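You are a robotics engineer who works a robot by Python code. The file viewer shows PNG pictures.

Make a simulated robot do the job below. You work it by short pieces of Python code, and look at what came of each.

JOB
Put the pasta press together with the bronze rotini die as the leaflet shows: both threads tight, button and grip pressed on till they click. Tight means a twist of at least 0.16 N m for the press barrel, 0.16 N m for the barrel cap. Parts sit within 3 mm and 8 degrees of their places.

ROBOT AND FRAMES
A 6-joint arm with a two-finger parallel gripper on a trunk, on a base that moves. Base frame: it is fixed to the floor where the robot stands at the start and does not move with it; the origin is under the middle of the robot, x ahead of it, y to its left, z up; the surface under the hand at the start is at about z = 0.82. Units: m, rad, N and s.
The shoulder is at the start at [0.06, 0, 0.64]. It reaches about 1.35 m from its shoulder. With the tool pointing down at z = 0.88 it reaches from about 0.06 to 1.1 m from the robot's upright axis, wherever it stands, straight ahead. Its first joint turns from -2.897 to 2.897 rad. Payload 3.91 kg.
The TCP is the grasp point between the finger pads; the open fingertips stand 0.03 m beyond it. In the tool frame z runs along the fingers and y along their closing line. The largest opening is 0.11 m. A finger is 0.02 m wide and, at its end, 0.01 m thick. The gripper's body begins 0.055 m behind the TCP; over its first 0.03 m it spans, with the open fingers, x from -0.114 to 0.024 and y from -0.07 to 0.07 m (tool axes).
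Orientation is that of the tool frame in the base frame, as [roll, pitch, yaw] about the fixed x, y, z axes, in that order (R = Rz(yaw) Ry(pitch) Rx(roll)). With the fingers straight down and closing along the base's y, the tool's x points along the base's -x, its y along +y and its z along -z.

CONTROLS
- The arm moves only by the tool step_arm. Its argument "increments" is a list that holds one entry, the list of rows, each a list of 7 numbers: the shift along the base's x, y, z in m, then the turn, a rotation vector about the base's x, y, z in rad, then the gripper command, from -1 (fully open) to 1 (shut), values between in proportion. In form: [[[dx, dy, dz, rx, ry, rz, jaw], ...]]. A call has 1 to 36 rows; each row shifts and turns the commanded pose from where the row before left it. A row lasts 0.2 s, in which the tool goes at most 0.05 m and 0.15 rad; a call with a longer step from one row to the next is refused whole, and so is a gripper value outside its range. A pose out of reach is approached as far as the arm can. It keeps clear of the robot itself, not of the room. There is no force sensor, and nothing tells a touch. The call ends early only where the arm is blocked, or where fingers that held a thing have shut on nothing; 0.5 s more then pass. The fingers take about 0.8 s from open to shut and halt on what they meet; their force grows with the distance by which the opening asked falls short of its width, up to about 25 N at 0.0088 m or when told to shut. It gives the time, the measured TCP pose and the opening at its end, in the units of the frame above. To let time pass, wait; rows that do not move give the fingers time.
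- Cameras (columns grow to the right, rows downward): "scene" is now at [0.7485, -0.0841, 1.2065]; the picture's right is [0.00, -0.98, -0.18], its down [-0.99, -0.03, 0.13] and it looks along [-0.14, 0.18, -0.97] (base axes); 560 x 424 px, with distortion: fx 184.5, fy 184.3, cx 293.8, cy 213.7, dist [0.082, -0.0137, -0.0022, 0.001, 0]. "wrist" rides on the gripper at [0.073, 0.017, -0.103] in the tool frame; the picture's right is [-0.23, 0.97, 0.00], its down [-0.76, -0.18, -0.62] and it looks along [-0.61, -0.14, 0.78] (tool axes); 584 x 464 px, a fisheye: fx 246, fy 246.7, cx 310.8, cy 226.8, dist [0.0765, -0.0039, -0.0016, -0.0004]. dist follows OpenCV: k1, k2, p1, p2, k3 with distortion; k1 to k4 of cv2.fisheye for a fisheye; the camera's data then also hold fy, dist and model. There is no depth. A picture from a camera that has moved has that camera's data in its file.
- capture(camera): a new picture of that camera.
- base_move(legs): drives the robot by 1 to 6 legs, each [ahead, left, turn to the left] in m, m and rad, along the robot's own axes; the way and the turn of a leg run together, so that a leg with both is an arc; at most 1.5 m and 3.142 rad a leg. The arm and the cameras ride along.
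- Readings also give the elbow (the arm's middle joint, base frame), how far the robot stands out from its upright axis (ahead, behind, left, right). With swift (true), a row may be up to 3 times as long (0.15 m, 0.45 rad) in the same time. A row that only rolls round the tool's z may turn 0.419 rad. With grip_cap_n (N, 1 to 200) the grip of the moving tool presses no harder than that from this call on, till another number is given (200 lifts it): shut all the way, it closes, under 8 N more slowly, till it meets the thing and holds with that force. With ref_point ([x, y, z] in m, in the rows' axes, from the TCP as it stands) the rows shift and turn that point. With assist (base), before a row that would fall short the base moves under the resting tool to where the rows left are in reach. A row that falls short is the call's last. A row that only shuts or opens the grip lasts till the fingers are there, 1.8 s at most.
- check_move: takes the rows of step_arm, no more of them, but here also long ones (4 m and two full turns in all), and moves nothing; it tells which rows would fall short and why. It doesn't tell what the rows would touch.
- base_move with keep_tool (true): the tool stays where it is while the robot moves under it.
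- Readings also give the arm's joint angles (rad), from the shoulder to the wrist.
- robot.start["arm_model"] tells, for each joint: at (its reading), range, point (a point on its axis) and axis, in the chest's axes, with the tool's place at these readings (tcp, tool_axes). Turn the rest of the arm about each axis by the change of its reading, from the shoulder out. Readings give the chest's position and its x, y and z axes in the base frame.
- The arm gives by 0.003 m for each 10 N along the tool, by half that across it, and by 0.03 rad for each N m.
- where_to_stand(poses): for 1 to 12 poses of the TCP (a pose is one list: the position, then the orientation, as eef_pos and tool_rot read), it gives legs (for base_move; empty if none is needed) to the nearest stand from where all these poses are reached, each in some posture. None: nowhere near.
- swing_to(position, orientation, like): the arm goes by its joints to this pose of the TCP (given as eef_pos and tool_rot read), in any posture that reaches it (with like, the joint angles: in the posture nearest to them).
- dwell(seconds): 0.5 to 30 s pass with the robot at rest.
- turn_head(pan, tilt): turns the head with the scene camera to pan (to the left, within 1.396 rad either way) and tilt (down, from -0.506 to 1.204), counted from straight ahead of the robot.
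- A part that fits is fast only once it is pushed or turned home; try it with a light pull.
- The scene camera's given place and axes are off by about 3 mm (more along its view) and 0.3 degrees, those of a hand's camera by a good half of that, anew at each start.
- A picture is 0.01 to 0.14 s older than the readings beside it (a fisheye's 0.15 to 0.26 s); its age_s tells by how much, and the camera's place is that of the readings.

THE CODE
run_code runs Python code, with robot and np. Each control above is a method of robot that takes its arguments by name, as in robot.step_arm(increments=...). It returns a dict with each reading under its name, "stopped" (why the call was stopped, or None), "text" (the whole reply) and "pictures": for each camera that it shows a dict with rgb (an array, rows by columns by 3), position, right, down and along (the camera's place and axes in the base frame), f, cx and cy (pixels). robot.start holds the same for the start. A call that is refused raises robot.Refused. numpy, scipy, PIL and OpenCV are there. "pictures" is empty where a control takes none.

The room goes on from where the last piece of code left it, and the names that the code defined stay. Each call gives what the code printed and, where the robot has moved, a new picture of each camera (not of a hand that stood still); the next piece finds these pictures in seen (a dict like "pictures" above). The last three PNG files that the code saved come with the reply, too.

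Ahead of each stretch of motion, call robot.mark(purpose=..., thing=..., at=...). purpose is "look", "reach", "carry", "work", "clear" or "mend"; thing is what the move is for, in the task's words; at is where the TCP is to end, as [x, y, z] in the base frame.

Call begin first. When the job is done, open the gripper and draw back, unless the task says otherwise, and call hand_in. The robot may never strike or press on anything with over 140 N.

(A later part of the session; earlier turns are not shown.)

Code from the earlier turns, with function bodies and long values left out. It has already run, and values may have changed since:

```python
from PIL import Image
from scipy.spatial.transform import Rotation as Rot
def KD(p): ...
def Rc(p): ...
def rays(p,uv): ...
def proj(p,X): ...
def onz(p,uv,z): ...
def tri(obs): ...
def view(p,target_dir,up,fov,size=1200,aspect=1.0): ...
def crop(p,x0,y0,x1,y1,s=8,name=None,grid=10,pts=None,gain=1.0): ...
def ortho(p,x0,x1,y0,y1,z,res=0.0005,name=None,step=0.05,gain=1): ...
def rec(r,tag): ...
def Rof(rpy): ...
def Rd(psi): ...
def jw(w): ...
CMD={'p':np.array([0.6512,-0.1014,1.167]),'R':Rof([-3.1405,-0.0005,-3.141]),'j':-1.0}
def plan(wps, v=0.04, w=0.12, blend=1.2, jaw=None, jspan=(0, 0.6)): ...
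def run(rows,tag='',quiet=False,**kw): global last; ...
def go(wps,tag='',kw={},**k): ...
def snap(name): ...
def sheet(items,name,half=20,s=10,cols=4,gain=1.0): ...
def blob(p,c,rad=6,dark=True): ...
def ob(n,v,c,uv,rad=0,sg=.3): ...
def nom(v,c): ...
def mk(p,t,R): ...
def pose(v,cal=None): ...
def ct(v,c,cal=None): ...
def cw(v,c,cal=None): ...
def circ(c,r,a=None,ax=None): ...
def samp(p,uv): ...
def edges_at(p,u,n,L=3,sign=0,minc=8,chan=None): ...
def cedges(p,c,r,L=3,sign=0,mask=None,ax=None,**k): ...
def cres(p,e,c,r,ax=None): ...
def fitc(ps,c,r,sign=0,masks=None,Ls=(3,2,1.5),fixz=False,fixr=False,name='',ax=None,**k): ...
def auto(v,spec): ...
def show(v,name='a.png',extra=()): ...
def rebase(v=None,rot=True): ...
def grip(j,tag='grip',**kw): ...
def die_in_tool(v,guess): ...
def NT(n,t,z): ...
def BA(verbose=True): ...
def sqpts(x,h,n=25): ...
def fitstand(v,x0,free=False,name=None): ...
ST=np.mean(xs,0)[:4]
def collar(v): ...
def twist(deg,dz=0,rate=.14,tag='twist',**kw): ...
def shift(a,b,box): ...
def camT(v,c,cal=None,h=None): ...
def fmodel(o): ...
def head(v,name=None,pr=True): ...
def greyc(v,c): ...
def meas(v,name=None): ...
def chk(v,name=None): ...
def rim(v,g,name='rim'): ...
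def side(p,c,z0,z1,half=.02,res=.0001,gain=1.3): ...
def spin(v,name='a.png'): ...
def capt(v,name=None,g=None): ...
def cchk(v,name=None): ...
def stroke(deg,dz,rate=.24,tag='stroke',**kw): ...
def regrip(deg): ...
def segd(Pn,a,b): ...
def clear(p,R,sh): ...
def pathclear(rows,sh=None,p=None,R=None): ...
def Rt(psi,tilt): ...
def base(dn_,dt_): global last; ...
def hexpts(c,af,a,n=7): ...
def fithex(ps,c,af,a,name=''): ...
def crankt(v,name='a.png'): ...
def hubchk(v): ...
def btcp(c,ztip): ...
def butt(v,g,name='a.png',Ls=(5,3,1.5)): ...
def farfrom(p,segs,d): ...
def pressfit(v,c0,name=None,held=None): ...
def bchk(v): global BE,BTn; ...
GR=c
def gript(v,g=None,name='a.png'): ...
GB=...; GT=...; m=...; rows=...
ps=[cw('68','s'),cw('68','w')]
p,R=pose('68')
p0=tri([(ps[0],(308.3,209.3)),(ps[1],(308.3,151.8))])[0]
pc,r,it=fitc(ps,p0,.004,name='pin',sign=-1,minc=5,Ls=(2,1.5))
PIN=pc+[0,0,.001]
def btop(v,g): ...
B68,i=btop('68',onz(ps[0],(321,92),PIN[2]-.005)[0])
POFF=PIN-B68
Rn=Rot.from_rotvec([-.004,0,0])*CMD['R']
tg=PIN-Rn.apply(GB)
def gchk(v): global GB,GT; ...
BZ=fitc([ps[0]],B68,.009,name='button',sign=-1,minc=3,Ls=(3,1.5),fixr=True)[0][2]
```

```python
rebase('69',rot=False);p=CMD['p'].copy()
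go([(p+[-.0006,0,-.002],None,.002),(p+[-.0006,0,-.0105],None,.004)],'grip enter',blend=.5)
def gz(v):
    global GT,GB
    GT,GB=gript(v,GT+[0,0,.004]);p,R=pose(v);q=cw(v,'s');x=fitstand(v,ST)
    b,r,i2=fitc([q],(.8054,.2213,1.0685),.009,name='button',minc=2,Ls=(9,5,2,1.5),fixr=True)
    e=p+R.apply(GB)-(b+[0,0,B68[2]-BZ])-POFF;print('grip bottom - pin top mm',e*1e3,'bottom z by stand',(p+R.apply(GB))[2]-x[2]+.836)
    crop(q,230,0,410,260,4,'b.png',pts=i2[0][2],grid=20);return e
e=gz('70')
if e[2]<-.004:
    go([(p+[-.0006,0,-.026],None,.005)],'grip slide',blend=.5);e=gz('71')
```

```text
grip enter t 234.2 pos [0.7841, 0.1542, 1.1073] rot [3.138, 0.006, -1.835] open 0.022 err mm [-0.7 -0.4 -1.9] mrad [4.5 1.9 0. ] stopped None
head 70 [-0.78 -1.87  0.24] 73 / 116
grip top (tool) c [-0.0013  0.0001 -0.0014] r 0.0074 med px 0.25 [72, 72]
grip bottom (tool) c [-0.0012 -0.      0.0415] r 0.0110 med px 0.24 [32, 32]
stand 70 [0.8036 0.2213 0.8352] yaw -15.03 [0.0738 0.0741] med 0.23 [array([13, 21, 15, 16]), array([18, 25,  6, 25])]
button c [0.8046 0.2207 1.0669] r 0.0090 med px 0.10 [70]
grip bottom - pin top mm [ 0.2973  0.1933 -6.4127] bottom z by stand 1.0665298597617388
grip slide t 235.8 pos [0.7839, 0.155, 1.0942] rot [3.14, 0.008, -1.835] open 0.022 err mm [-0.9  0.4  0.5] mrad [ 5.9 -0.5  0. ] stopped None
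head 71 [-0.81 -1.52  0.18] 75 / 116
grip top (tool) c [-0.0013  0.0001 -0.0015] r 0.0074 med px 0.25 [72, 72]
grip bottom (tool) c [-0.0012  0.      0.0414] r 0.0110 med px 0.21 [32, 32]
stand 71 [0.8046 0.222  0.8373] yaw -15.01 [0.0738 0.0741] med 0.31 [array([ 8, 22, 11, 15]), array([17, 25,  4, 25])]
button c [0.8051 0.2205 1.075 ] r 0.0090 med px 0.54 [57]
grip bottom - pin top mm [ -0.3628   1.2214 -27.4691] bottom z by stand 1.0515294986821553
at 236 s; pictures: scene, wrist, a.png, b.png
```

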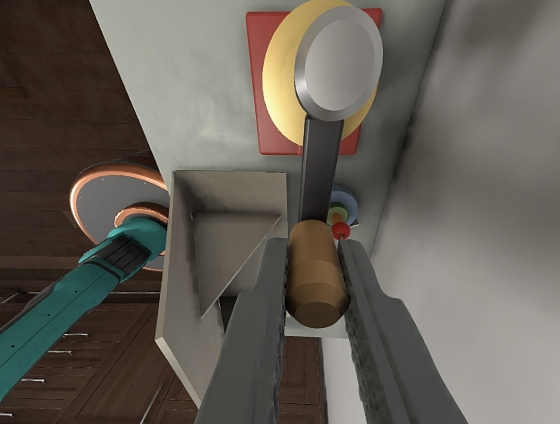

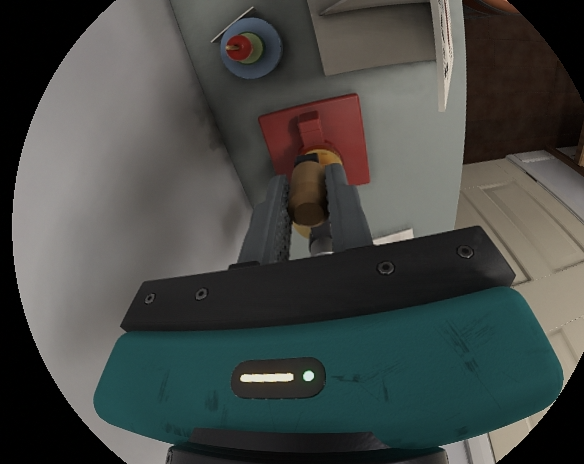

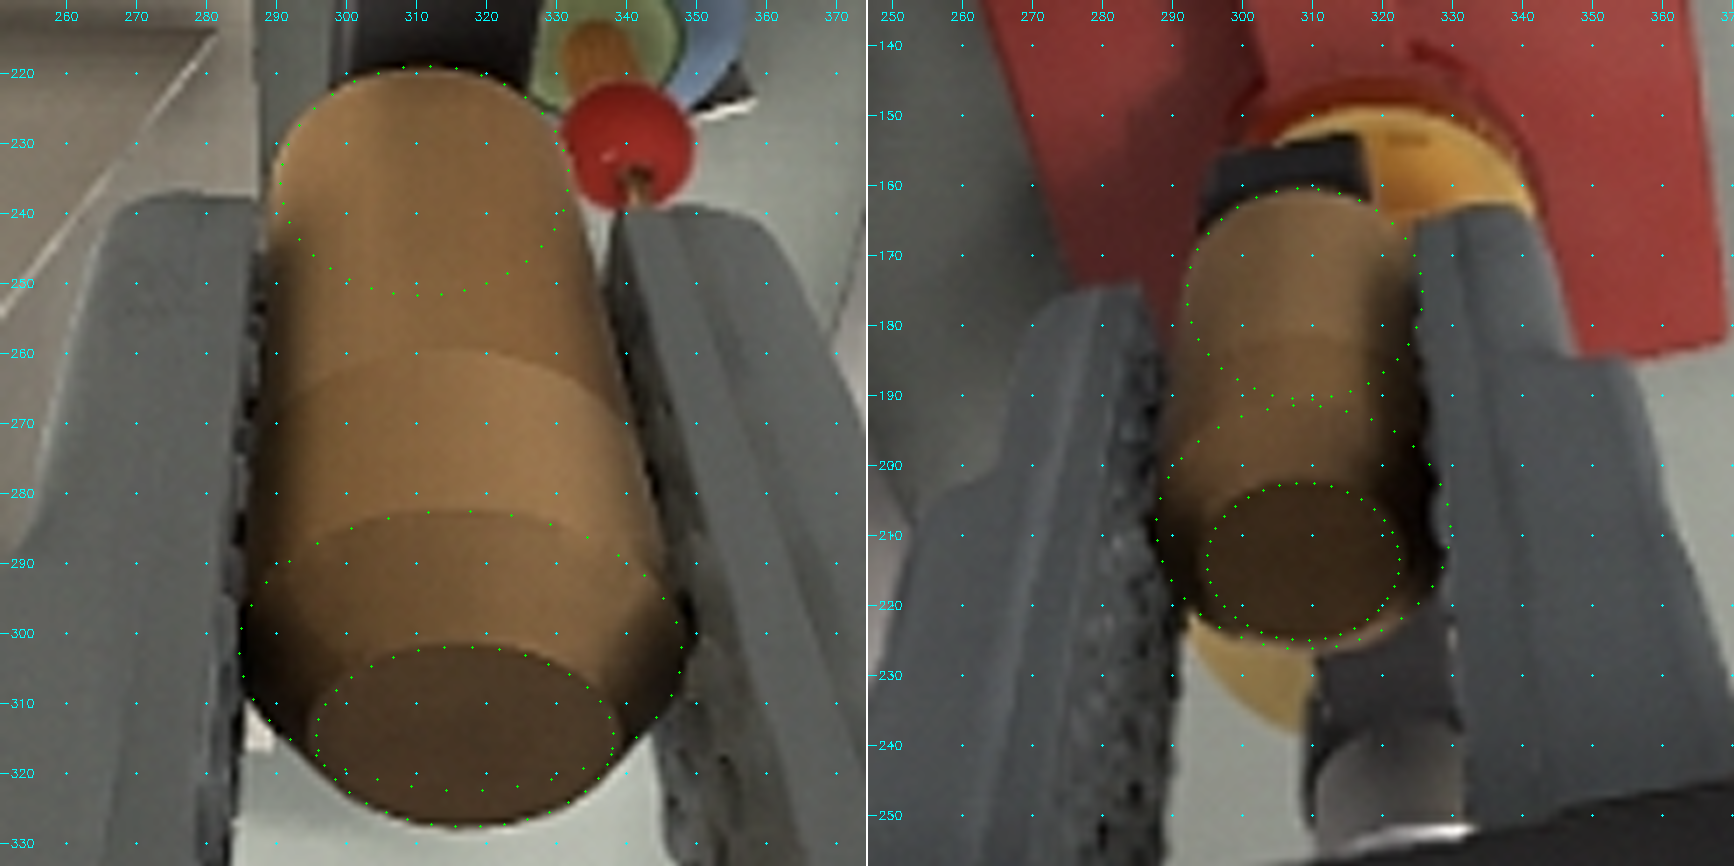

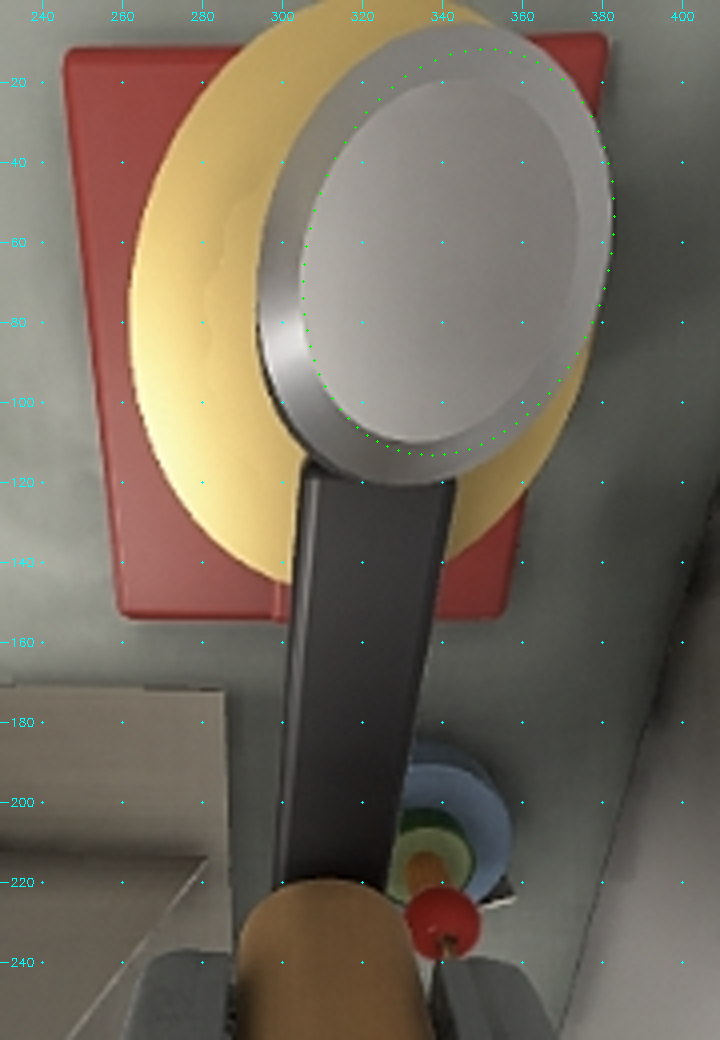

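```python
import inspect
print(CMD['p'],CMD['j'])
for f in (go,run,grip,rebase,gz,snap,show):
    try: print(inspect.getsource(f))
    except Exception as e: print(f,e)
gz('72')
show('72')
```

```text
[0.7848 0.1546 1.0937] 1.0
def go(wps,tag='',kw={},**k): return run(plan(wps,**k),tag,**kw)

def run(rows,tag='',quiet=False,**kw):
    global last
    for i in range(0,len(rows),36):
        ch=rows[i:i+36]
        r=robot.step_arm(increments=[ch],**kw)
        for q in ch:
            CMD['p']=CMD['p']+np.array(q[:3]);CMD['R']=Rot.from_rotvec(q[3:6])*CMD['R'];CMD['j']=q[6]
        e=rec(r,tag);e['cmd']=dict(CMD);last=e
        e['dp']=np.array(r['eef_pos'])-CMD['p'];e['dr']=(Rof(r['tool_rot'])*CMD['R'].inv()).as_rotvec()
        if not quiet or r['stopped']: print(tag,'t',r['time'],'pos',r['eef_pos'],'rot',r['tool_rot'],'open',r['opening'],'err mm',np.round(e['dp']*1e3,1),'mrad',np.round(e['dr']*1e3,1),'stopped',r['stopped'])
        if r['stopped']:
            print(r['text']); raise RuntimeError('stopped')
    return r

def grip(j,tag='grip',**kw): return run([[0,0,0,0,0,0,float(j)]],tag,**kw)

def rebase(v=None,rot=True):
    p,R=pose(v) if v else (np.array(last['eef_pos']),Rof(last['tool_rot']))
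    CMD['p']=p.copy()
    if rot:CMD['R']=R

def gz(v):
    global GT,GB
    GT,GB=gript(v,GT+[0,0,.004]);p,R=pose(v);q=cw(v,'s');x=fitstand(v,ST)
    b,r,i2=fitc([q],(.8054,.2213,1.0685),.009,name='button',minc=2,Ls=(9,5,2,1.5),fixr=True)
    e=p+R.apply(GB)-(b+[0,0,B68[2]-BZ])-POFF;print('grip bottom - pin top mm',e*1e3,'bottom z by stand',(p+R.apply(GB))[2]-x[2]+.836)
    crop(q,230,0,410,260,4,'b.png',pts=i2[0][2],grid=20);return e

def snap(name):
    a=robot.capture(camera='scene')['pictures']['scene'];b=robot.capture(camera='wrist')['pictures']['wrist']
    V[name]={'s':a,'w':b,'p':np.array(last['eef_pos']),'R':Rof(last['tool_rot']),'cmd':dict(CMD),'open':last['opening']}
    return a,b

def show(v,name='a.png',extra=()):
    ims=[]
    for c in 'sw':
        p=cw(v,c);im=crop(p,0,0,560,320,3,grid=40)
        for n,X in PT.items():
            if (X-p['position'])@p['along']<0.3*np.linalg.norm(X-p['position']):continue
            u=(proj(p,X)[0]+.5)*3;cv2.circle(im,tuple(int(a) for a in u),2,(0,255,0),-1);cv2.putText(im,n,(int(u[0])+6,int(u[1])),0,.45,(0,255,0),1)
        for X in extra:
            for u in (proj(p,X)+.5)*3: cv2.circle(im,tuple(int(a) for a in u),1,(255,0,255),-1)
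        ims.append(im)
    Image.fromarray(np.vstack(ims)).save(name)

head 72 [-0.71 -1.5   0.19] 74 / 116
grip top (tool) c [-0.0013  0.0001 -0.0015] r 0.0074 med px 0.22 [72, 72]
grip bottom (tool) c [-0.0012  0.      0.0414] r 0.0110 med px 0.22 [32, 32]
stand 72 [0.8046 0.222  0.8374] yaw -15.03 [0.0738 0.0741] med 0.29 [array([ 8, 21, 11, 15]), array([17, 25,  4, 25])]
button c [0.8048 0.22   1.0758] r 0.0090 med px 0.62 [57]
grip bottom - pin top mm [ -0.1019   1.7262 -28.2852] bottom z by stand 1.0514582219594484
at 236 s; pictures: b.png, a.png
```

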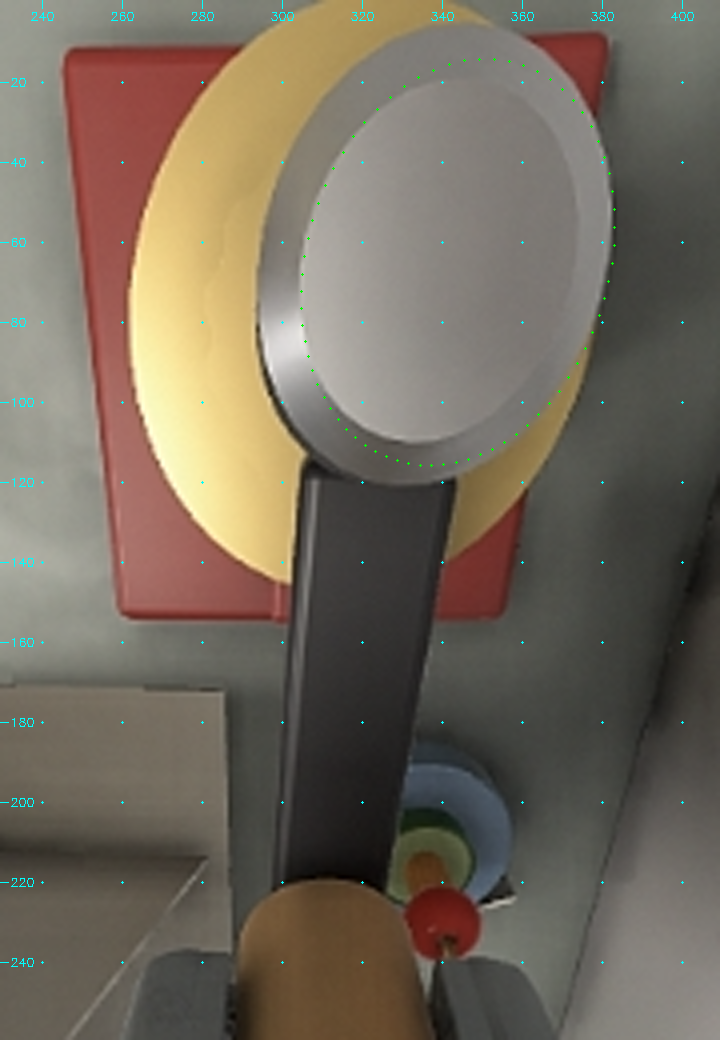

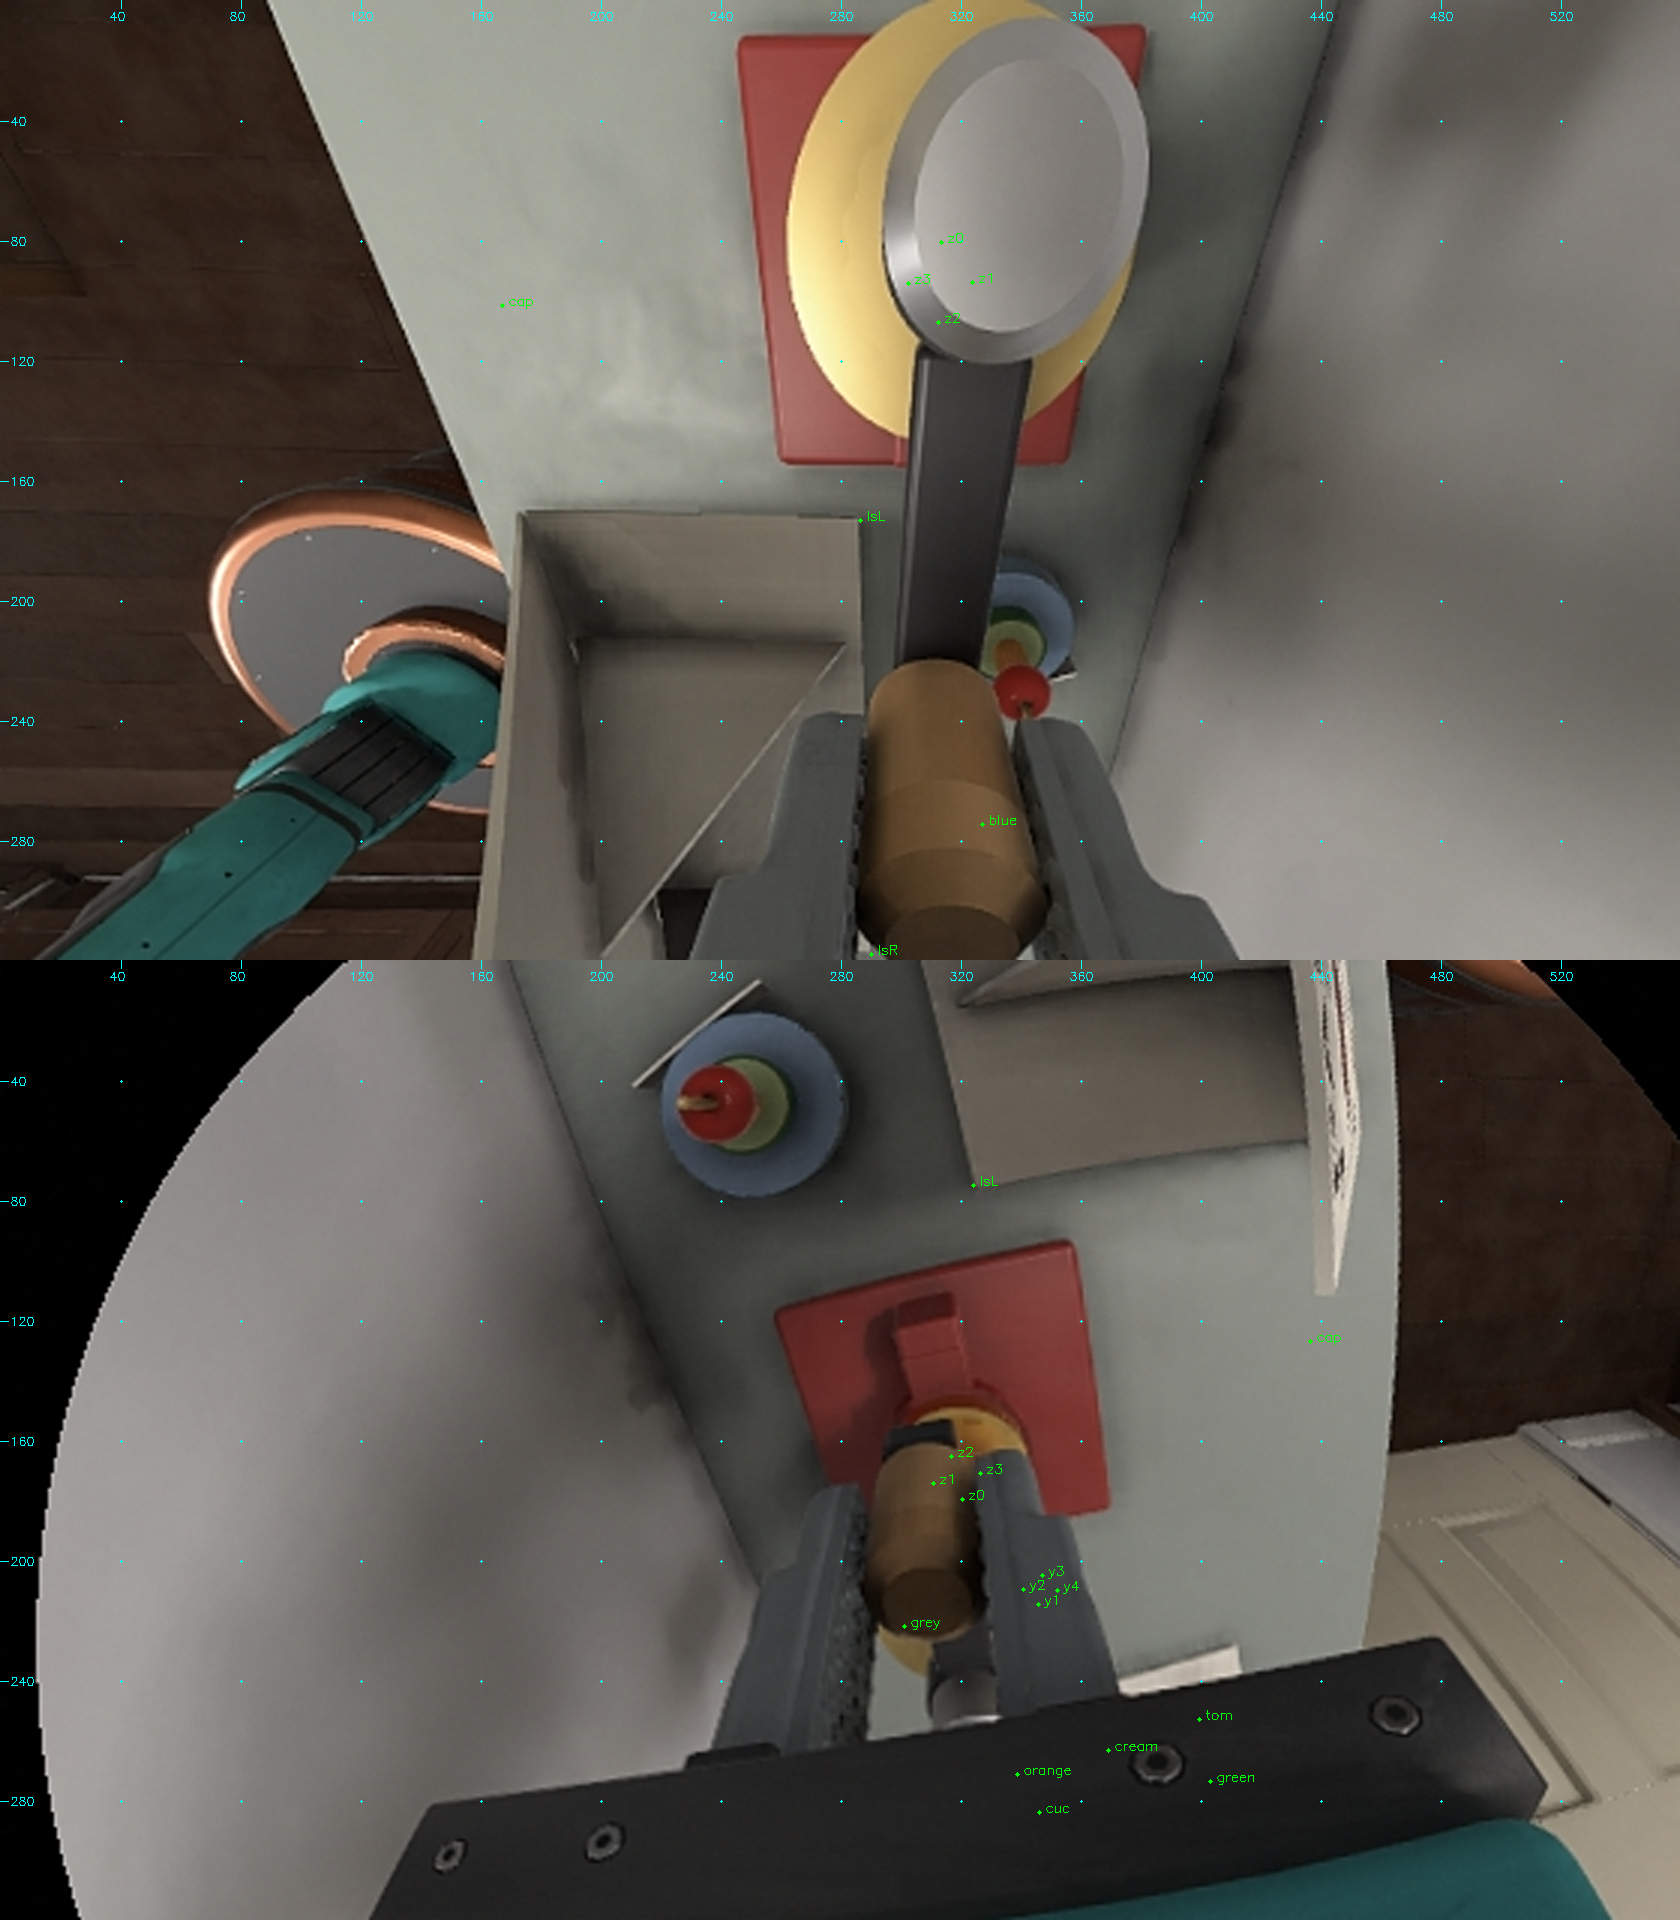

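```python
robot.mark(purpose='work',thing='grip',at=[0.784,0.155,1.09])
P0=CMD['p'].copy()
go([(P0+[0,0,-.010],None,.003)],'press',blend=.5)
gz('73');show('73')
```

```text
press t 237.0 pos [0.7838, 0.1539, 1.0862] rot [3.139, 0.011, -1.835] open 0.022 err mm [-1.  -0.7  2.5] mrad [ 9.1 -0.3  0. ] stopped None
head 73 [-0.76 -1.41  0.24] 75 / 116
grip top (tool) c [-0.0009  0.0001 -0.0016] r 0.0073 med px 0.45 [72, 71]
grip bottom (tool) c [-0.0018  0.0001  0.0412] r 0.0110 med px 0.17 [32, 32]
stand 73 [0.8037 0.2186 0.8381] yaw -15.16 [0.0738 0.0741] med 0.16 [array([ 6, 22,  2, 14]), array([17, 25,  4, 25])]
button c [0.805  0.2204 1.069 ] r 0.0090 med px 0.21 [68]
grip bottom - pin top mm [ -0.3424   0.9561 -29.3014] bottom z by stand 1.0429042167802978
at 237 s; pictures: scene, wrist, b.png, a.png
```

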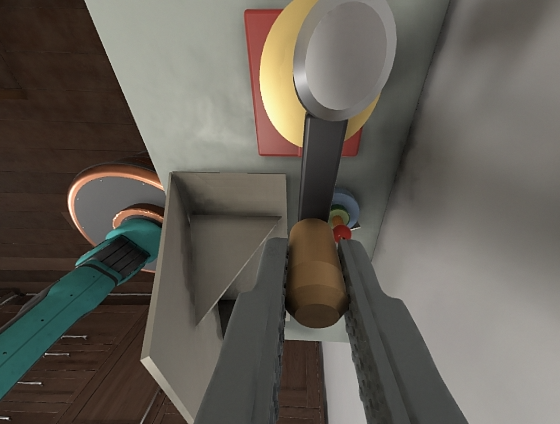

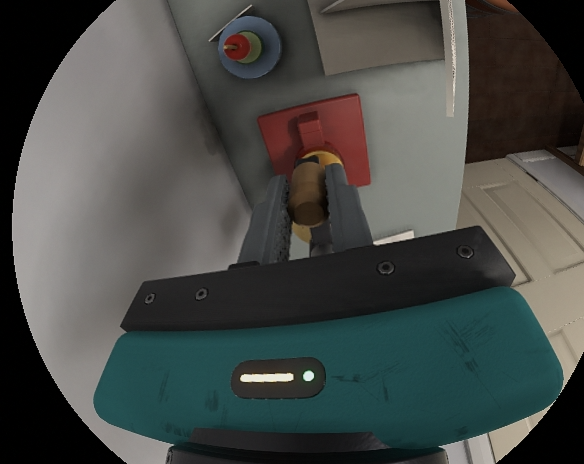

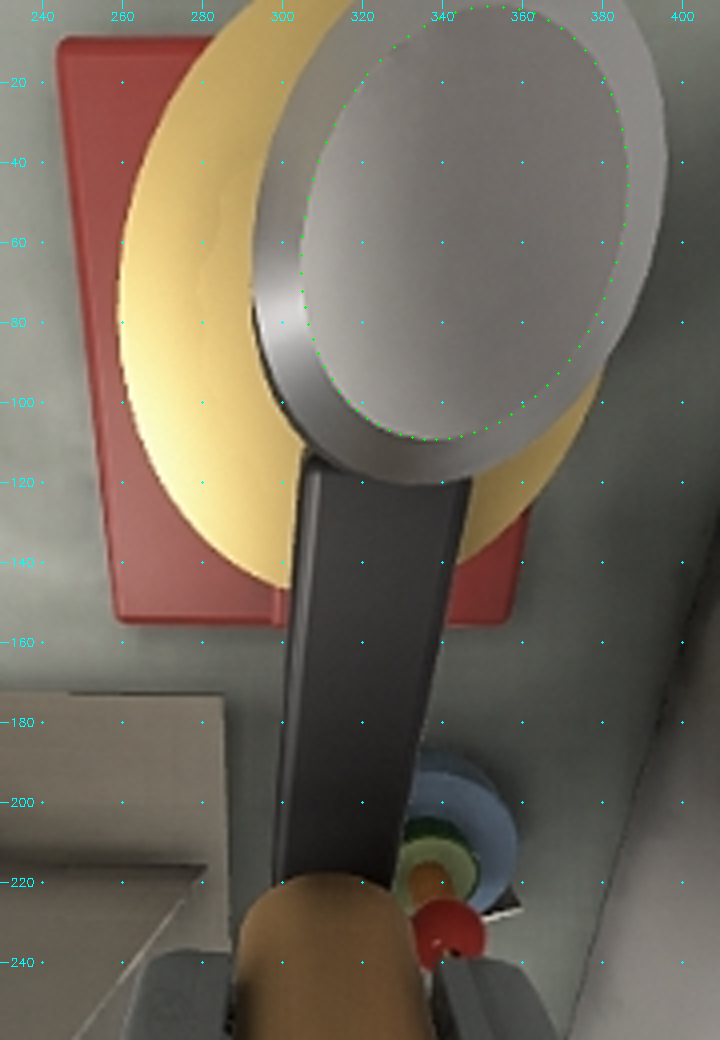

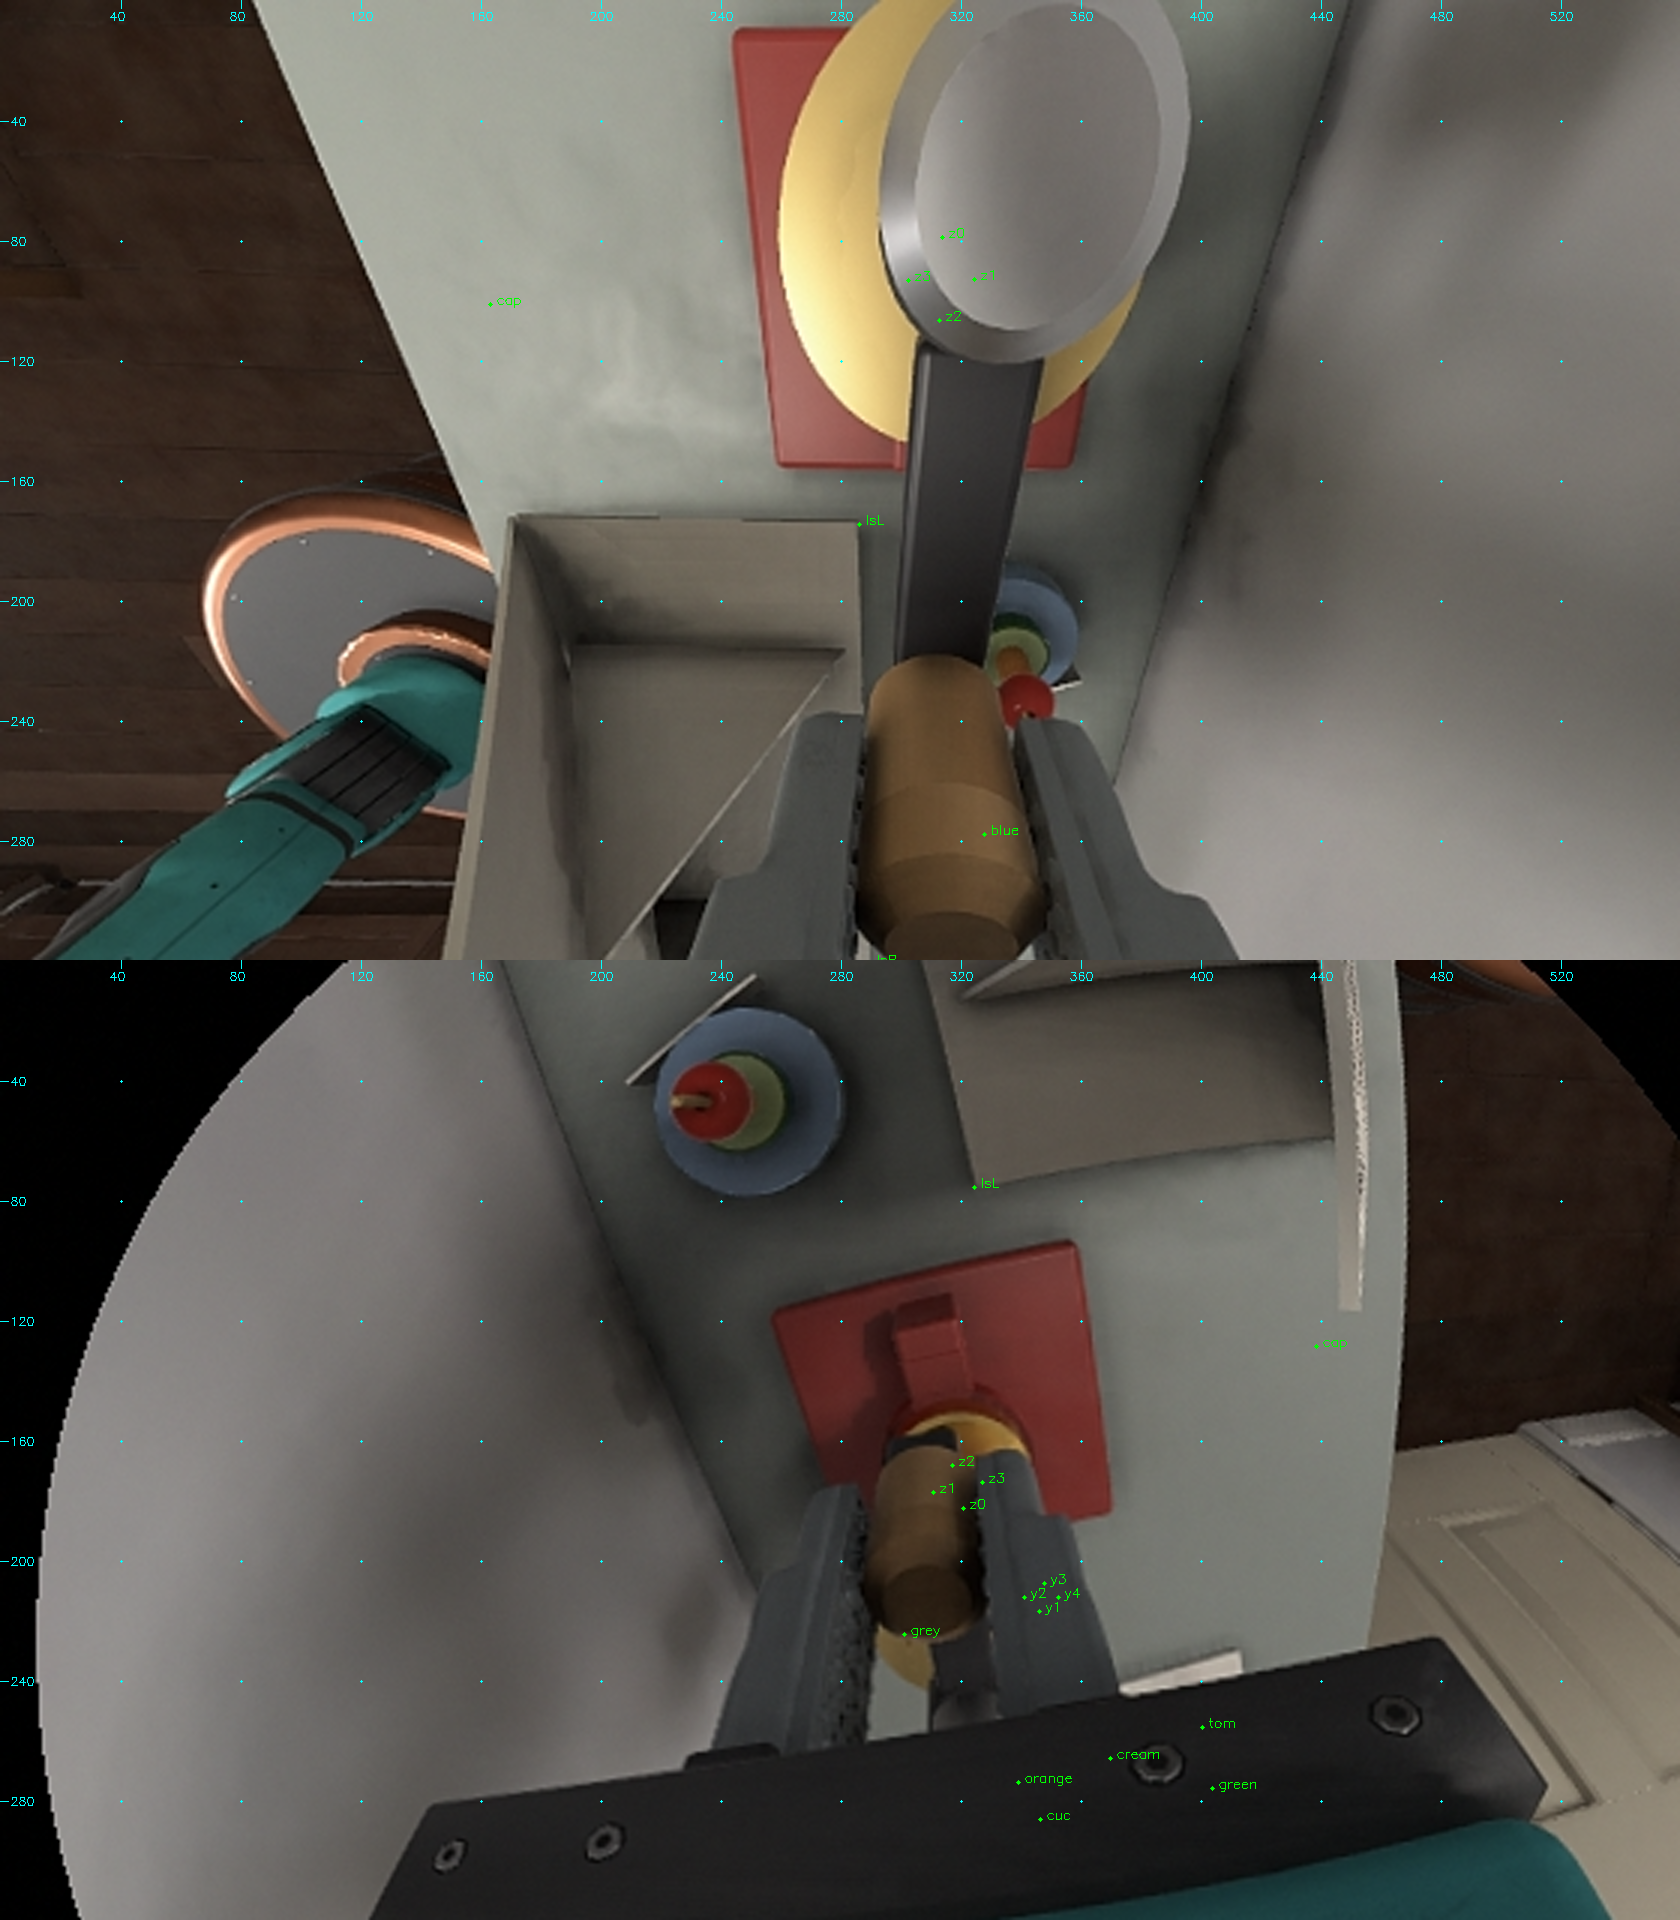

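```python
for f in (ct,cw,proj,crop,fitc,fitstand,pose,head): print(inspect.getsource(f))
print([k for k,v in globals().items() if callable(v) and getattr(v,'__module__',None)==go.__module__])
ims=[]
for v in ('72','73'):
    q=cw(v,'w');a=crop(q,275,140,345,200,10,grid=10)
    q=cw(v,'s');b=crop(q,280,190,350,250,10,grid=10)
    ims.append(np.vstack([np.clip(a*2.0,0,255).astype(np.uint8),np.clip(b*1.8,0,255).astype(np.uint8)]))
Image.fromarray(np.hstack(ims)).save('a.png')
```

```text
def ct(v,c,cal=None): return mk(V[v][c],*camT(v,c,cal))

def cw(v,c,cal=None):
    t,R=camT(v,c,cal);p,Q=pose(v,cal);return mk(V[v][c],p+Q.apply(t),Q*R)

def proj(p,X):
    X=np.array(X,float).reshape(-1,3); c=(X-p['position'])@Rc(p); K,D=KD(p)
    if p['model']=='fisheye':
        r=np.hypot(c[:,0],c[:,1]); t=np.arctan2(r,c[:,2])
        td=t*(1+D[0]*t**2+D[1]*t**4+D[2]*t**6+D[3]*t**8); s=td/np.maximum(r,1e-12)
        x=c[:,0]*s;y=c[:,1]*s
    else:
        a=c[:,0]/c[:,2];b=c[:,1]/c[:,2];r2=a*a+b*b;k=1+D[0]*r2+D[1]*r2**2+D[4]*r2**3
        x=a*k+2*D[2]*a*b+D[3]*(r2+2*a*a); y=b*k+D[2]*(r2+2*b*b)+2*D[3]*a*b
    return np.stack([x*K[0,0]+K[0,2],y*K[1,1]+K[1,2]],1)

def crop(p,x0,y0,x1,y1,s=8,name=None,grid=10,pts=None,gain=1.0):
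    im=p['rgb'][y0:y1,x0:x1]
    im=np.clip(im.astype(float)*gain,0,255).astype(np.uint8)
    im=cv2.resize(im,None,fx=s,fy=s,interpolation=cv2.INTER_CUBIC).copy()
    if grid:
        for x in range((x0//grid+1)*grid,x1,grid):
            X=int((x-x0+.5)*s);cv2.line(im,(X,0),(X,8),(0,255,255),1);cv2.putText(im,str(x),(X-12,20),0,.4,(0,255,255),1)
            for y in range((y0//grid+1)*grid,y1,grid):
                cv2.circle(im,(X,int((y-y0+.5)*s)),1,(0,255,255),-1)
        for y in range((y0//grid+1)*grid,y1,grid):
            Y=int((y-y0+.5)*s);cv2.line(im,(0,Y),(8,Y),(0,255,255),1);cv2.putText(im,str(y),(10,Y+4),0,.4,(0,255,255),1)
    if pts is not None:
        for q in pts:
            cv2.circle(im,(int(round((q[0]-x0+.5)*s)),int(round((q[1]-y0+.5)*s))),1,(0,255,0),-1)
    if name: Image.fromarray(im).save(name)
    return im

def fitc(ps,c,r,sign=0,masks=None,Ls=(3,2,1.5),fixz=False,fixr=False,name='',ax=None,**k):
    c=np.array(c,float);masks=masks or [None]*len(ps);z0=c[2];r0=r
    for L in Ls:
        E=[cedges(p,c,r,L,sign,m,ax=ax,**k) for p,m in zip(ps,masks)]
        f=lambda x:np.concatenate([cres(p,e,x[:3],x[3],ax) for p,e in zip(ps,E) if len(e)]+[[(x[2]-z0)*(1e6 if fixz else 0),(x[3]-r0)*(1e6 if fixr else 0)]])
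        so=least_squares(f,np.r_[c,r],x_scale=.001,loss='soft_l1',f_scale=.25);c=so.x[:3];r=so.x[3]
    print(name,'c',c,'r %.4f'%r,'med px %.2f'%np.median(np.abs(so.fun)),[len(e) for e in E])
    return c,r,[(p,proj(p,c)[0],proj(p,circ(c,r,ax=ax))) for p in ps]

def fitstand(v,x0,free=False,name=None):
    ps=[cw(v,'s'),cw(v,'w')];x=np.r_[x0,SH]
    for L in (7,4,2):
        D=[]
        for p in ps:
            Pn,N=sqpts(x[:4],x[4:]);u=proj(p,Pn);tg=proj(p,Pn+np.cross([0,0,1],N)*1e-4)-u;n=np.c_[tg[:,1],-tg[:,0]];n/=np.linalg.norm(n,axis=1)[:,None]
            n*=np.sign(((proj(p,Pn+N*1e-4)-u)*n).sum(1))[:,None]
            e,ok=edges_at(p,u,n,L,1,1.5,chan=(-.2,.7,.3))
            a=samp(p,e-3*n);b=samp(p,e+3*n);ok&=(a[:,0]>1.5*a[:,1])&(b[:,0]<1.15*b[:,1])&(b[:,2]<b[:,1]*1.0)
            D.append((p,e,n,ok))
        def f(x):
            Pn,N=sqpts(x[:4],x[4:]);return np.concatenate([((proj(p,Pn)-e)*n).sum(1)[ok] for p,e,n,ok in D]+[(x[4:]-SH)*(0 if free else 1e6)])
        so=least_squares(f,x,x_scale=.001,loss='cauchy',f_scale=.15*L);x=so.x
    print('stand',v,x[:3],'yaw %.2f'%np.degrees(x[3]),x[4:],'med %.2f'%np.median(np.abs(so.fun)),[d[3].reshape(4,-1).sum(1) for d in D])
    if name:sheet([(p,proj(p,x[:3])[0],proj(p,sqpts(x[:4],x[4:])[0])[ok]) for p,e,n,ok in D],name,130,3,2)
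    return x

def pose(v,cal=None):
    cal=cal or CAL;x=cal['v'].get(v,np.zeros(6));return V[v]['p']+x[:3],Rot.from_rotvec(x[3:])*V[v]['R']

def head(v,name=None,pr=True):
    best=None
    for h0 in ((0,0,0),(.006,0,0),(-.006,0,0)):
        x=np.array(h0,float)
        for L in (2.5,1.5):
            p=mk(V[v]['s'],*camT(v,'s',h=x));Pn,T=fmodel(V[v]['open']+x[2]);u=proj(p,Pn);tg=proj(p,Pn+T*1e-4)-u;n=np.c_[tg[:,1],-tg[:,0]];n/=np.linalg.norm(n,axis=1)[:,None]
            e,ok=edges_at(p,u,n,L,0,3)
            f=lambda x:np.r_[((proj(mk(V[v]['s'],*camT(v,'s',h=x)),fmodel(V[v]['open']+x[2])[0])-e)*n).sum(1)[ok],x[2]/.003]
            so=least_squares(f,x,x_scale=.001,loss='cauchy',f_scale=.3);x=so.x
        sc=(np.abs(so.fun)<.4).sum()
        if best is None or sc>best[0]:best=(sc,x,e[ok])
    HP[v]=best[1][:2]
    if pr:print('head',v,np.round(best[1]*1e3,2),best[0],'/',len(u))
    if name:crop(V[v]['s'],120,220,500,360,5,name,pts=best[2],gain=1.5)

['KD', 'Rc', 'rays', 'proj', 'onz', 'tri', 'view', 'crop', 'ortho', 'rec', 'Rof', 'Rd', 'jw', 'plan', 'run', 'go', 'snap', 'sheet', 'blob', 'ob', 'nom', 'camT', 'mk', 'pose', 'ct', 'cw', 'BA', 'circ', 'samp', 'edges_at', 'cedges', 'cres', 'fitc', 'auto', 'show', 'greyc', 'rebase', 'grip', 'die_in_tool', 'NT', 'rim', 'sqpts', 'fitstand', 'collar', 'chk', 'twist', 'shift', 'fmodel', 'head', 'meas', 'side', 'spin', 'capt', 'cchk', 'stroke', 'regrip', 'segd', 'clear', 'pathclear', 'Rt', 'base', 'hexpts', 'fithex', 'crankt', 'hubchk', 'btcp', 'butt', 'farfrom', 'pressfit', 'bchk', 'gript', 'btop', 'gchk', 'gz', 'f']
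at 237 s; pictures: a.png
```

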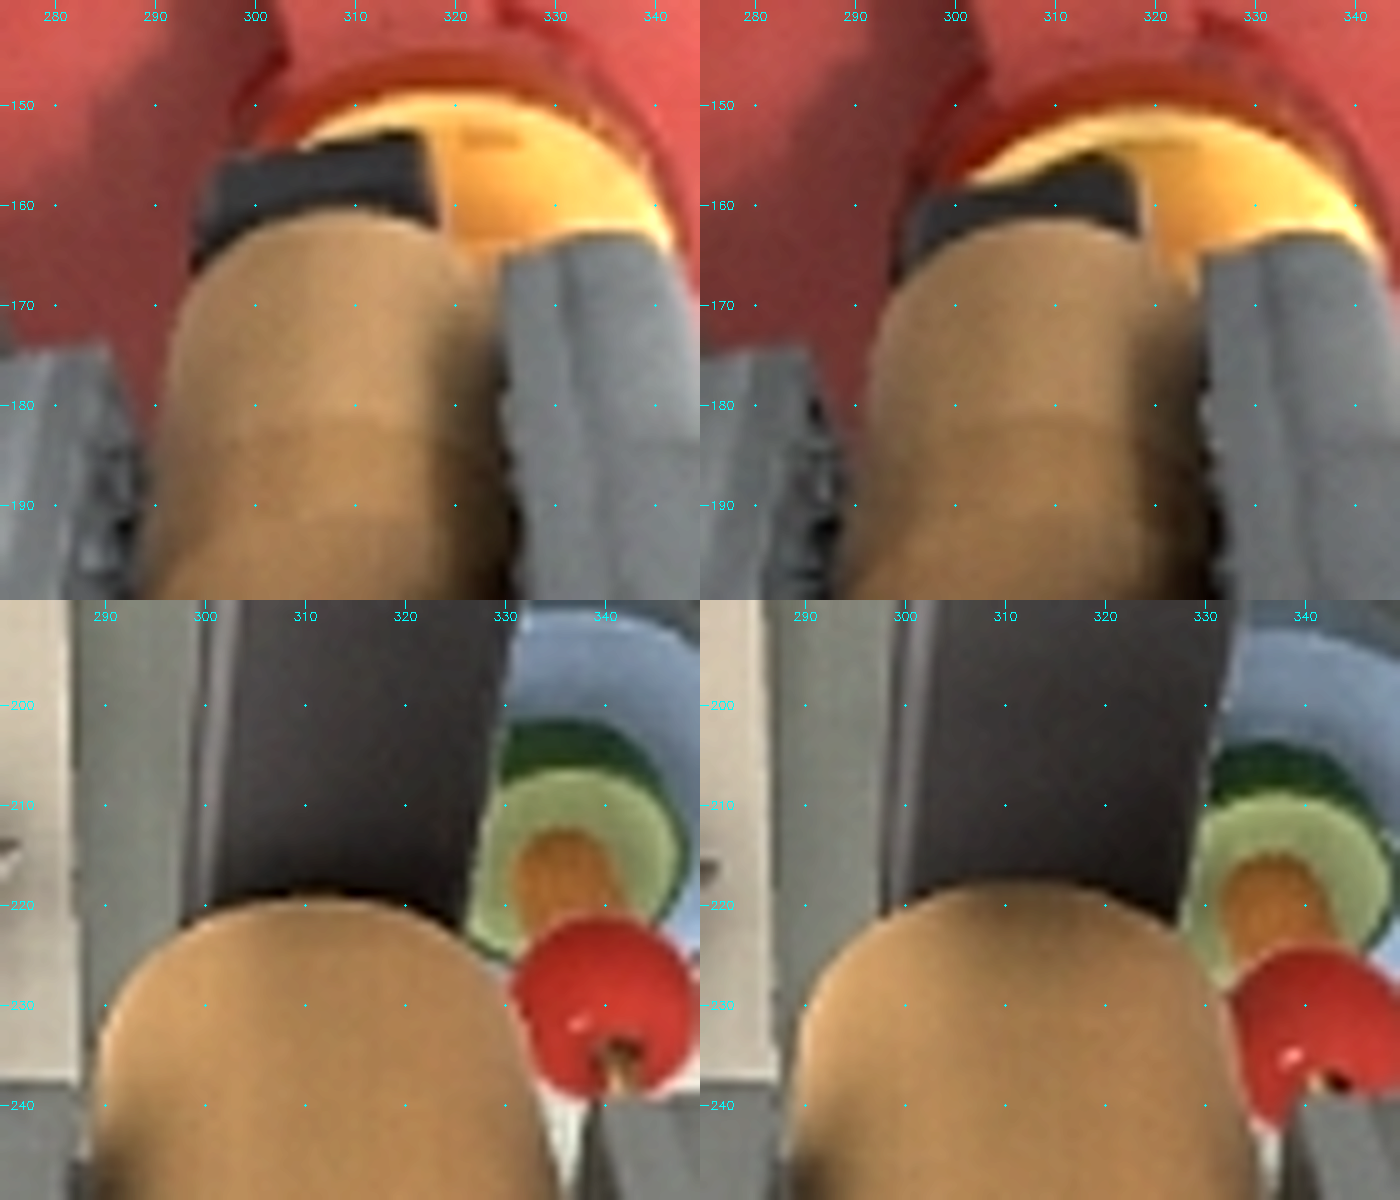

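```python
from scipy.ndimage import gaussian_filter1d
def armlines(v,pr=True):
    q=ct(v,'s');im=q['rgb'].astype(float);g=im@np.array([.299,.587,.114])
    Lh=[];Rr=[];Ls=[]
    for y in range(124,214,2):
        row=g[y-1:y+2].mean(0)
        d=np.gradient(gaussian_filter1d(row,.6))
        def sub(a,i): return i+.5*(a[i-1]-a[i+1])/(a[i-1]-2*a[i]+a[i+1])
        xl=304.5+(298-304.5)*(y-120)/100
        i=int(xl)-4+np.argmin(d[int(xl)-4:int(xl)+2]);Ls.append((sub(d,i),y))
        j=i+2+np.argmax(row[i+2:i+6]);Lh.append((sub(row,j),y))
        k=j+15
        while k<360 and d[k]<5:k+=1
        k=k+np.argmax(d[k:k+3])
        Rr.append((sub(d,k),y))
    out=[]
    for Pp in (Ls,Lh,Rr):
        Pp=np.array(Pp);r=rays(q,Pp);r/=np.linalg.norm(r,axis=1)[:,None];w=np.ones(len(r))
        for it in range(30):
            n=np.linalg.svd(r*w[:,None])[2][2];e=r@n*184;w=1/np.sqrt(1+(e/max(.1,2*.7**it))**4)
        out.append((n,Pp,e))
    return q,out
ims=[]
for v in ('70','71','72','73'):
    q,o=armlines(v)
    d=np.cross(o[1][0],o[2][0]);d/=np.linalg.norm(d)*np.sign(d[0]);d2=np.cross(o[0][0],o[2][0]);d2/=np.linalg.norm(d2)*np.sign(d2[0])
    print(v,'cam',q['position'],'dir',d,d2,[np.round(np.median(np.abs(a[2])),2) for a in o])
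    # widths at z=0.0414 plane for x=-0.012,-0.05
    for x in (-.001,-.013,-.03,-.05):
        ys=[]
        for n,_,_ in o:
            c=q['position'];ys.append(c[1]-(n[0]*(x-c[0])+n[2]*(.0414-c[2]))/n[1])
        print('  x',x,np.round(np.array(ys)*1e3,2),'w',np.round(1e3*(ys[0]-ys[2]),2),np.round(1e3*(ys[1]-ys[2]),2))
    ims.append(crop(q,285,110,355,230,6,pts=np.vstack([a[1] for a in o]),gain=1.5))
Image.fromarray(np.hstack(ims)).save('a.png')
```

```text
70 cam [-0.0624  0.0063 -0.0385] dir [ 0.9977  0.0533 -0.0424] [ 0.9986  0.0493 -0.0182] [np.float64(0.11), np.float64(0.06), np.float64(0.08)]
  x -0.001 [ 8.66  7.48 -4.21] w 12.86 11.68
  x -0.013 [ 8.07  6.85 -4.76] w 12.83 11.61
  x -0.03 [ 7.23  5.96 -5.55] w 12.78 11.51
  x -0.05 [ 6.24  4.91 -6.48] w 12.72 11.39
71 cam [-0.0623  0.0063 -0.0385] dir [ 0.998   0.0598 -0.0206] [0.9984 0.0499 0.0279] [np.float64(0.07), np.float64(0.06), np.float64(0.08)]
  x -0.001 [ 8.13  6.94 -6.56] w 14.68 13.5
  x -0.013 [ 7.52  6.23 -7.23] w 14.75 13.45
  x -0.03 [ 6.66  5.22 -8.17] w 14.84 13.4
  x -0.05 [ 5.65  4.04 -9.29] w 14.94 13.33
72 cam [-0.0623  0.0063 -0.0385] dir [ 0.998   0.0598 -0.0203] [0.9983 0.0498 0.0289] [np.float64(0.07), np.float64(0.06), np.float64(0.08)]
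  x -0.001 [ 8.1   6.92 -6.57] w 14.68 13.5
  x -0.013 [ 7.5   6.22 -7.24] w 14.74 13.46
  x -0.03 [ 6.65  5.21 -8.19] w 14.83 13.4
  x -0.05 [ 5.64  4.03 -9.3 ] w 14.94 13.33
73 cam [-0.0623  0.0063 -0.0385] dir [0.9977 0.0668 0.0124] [0.9954 0.0516 0.0804] [np.float64(0.07), np.float64(0.07), np.float64(0.06)]
  x -0.001 [ 8.32  7.34 -7.18] w 15.5 14.52
  x -0.013 [ 7.69  6.53 -8.02] w 15.7 14.55
  x -0.03 [ 6.79  5.38 -9.2 ] w 15.99 14.59
  x -0.05 [  5.73   4.04 -10.6 ] w 16.32 14.63
at 237 s; pictures: a.png
```

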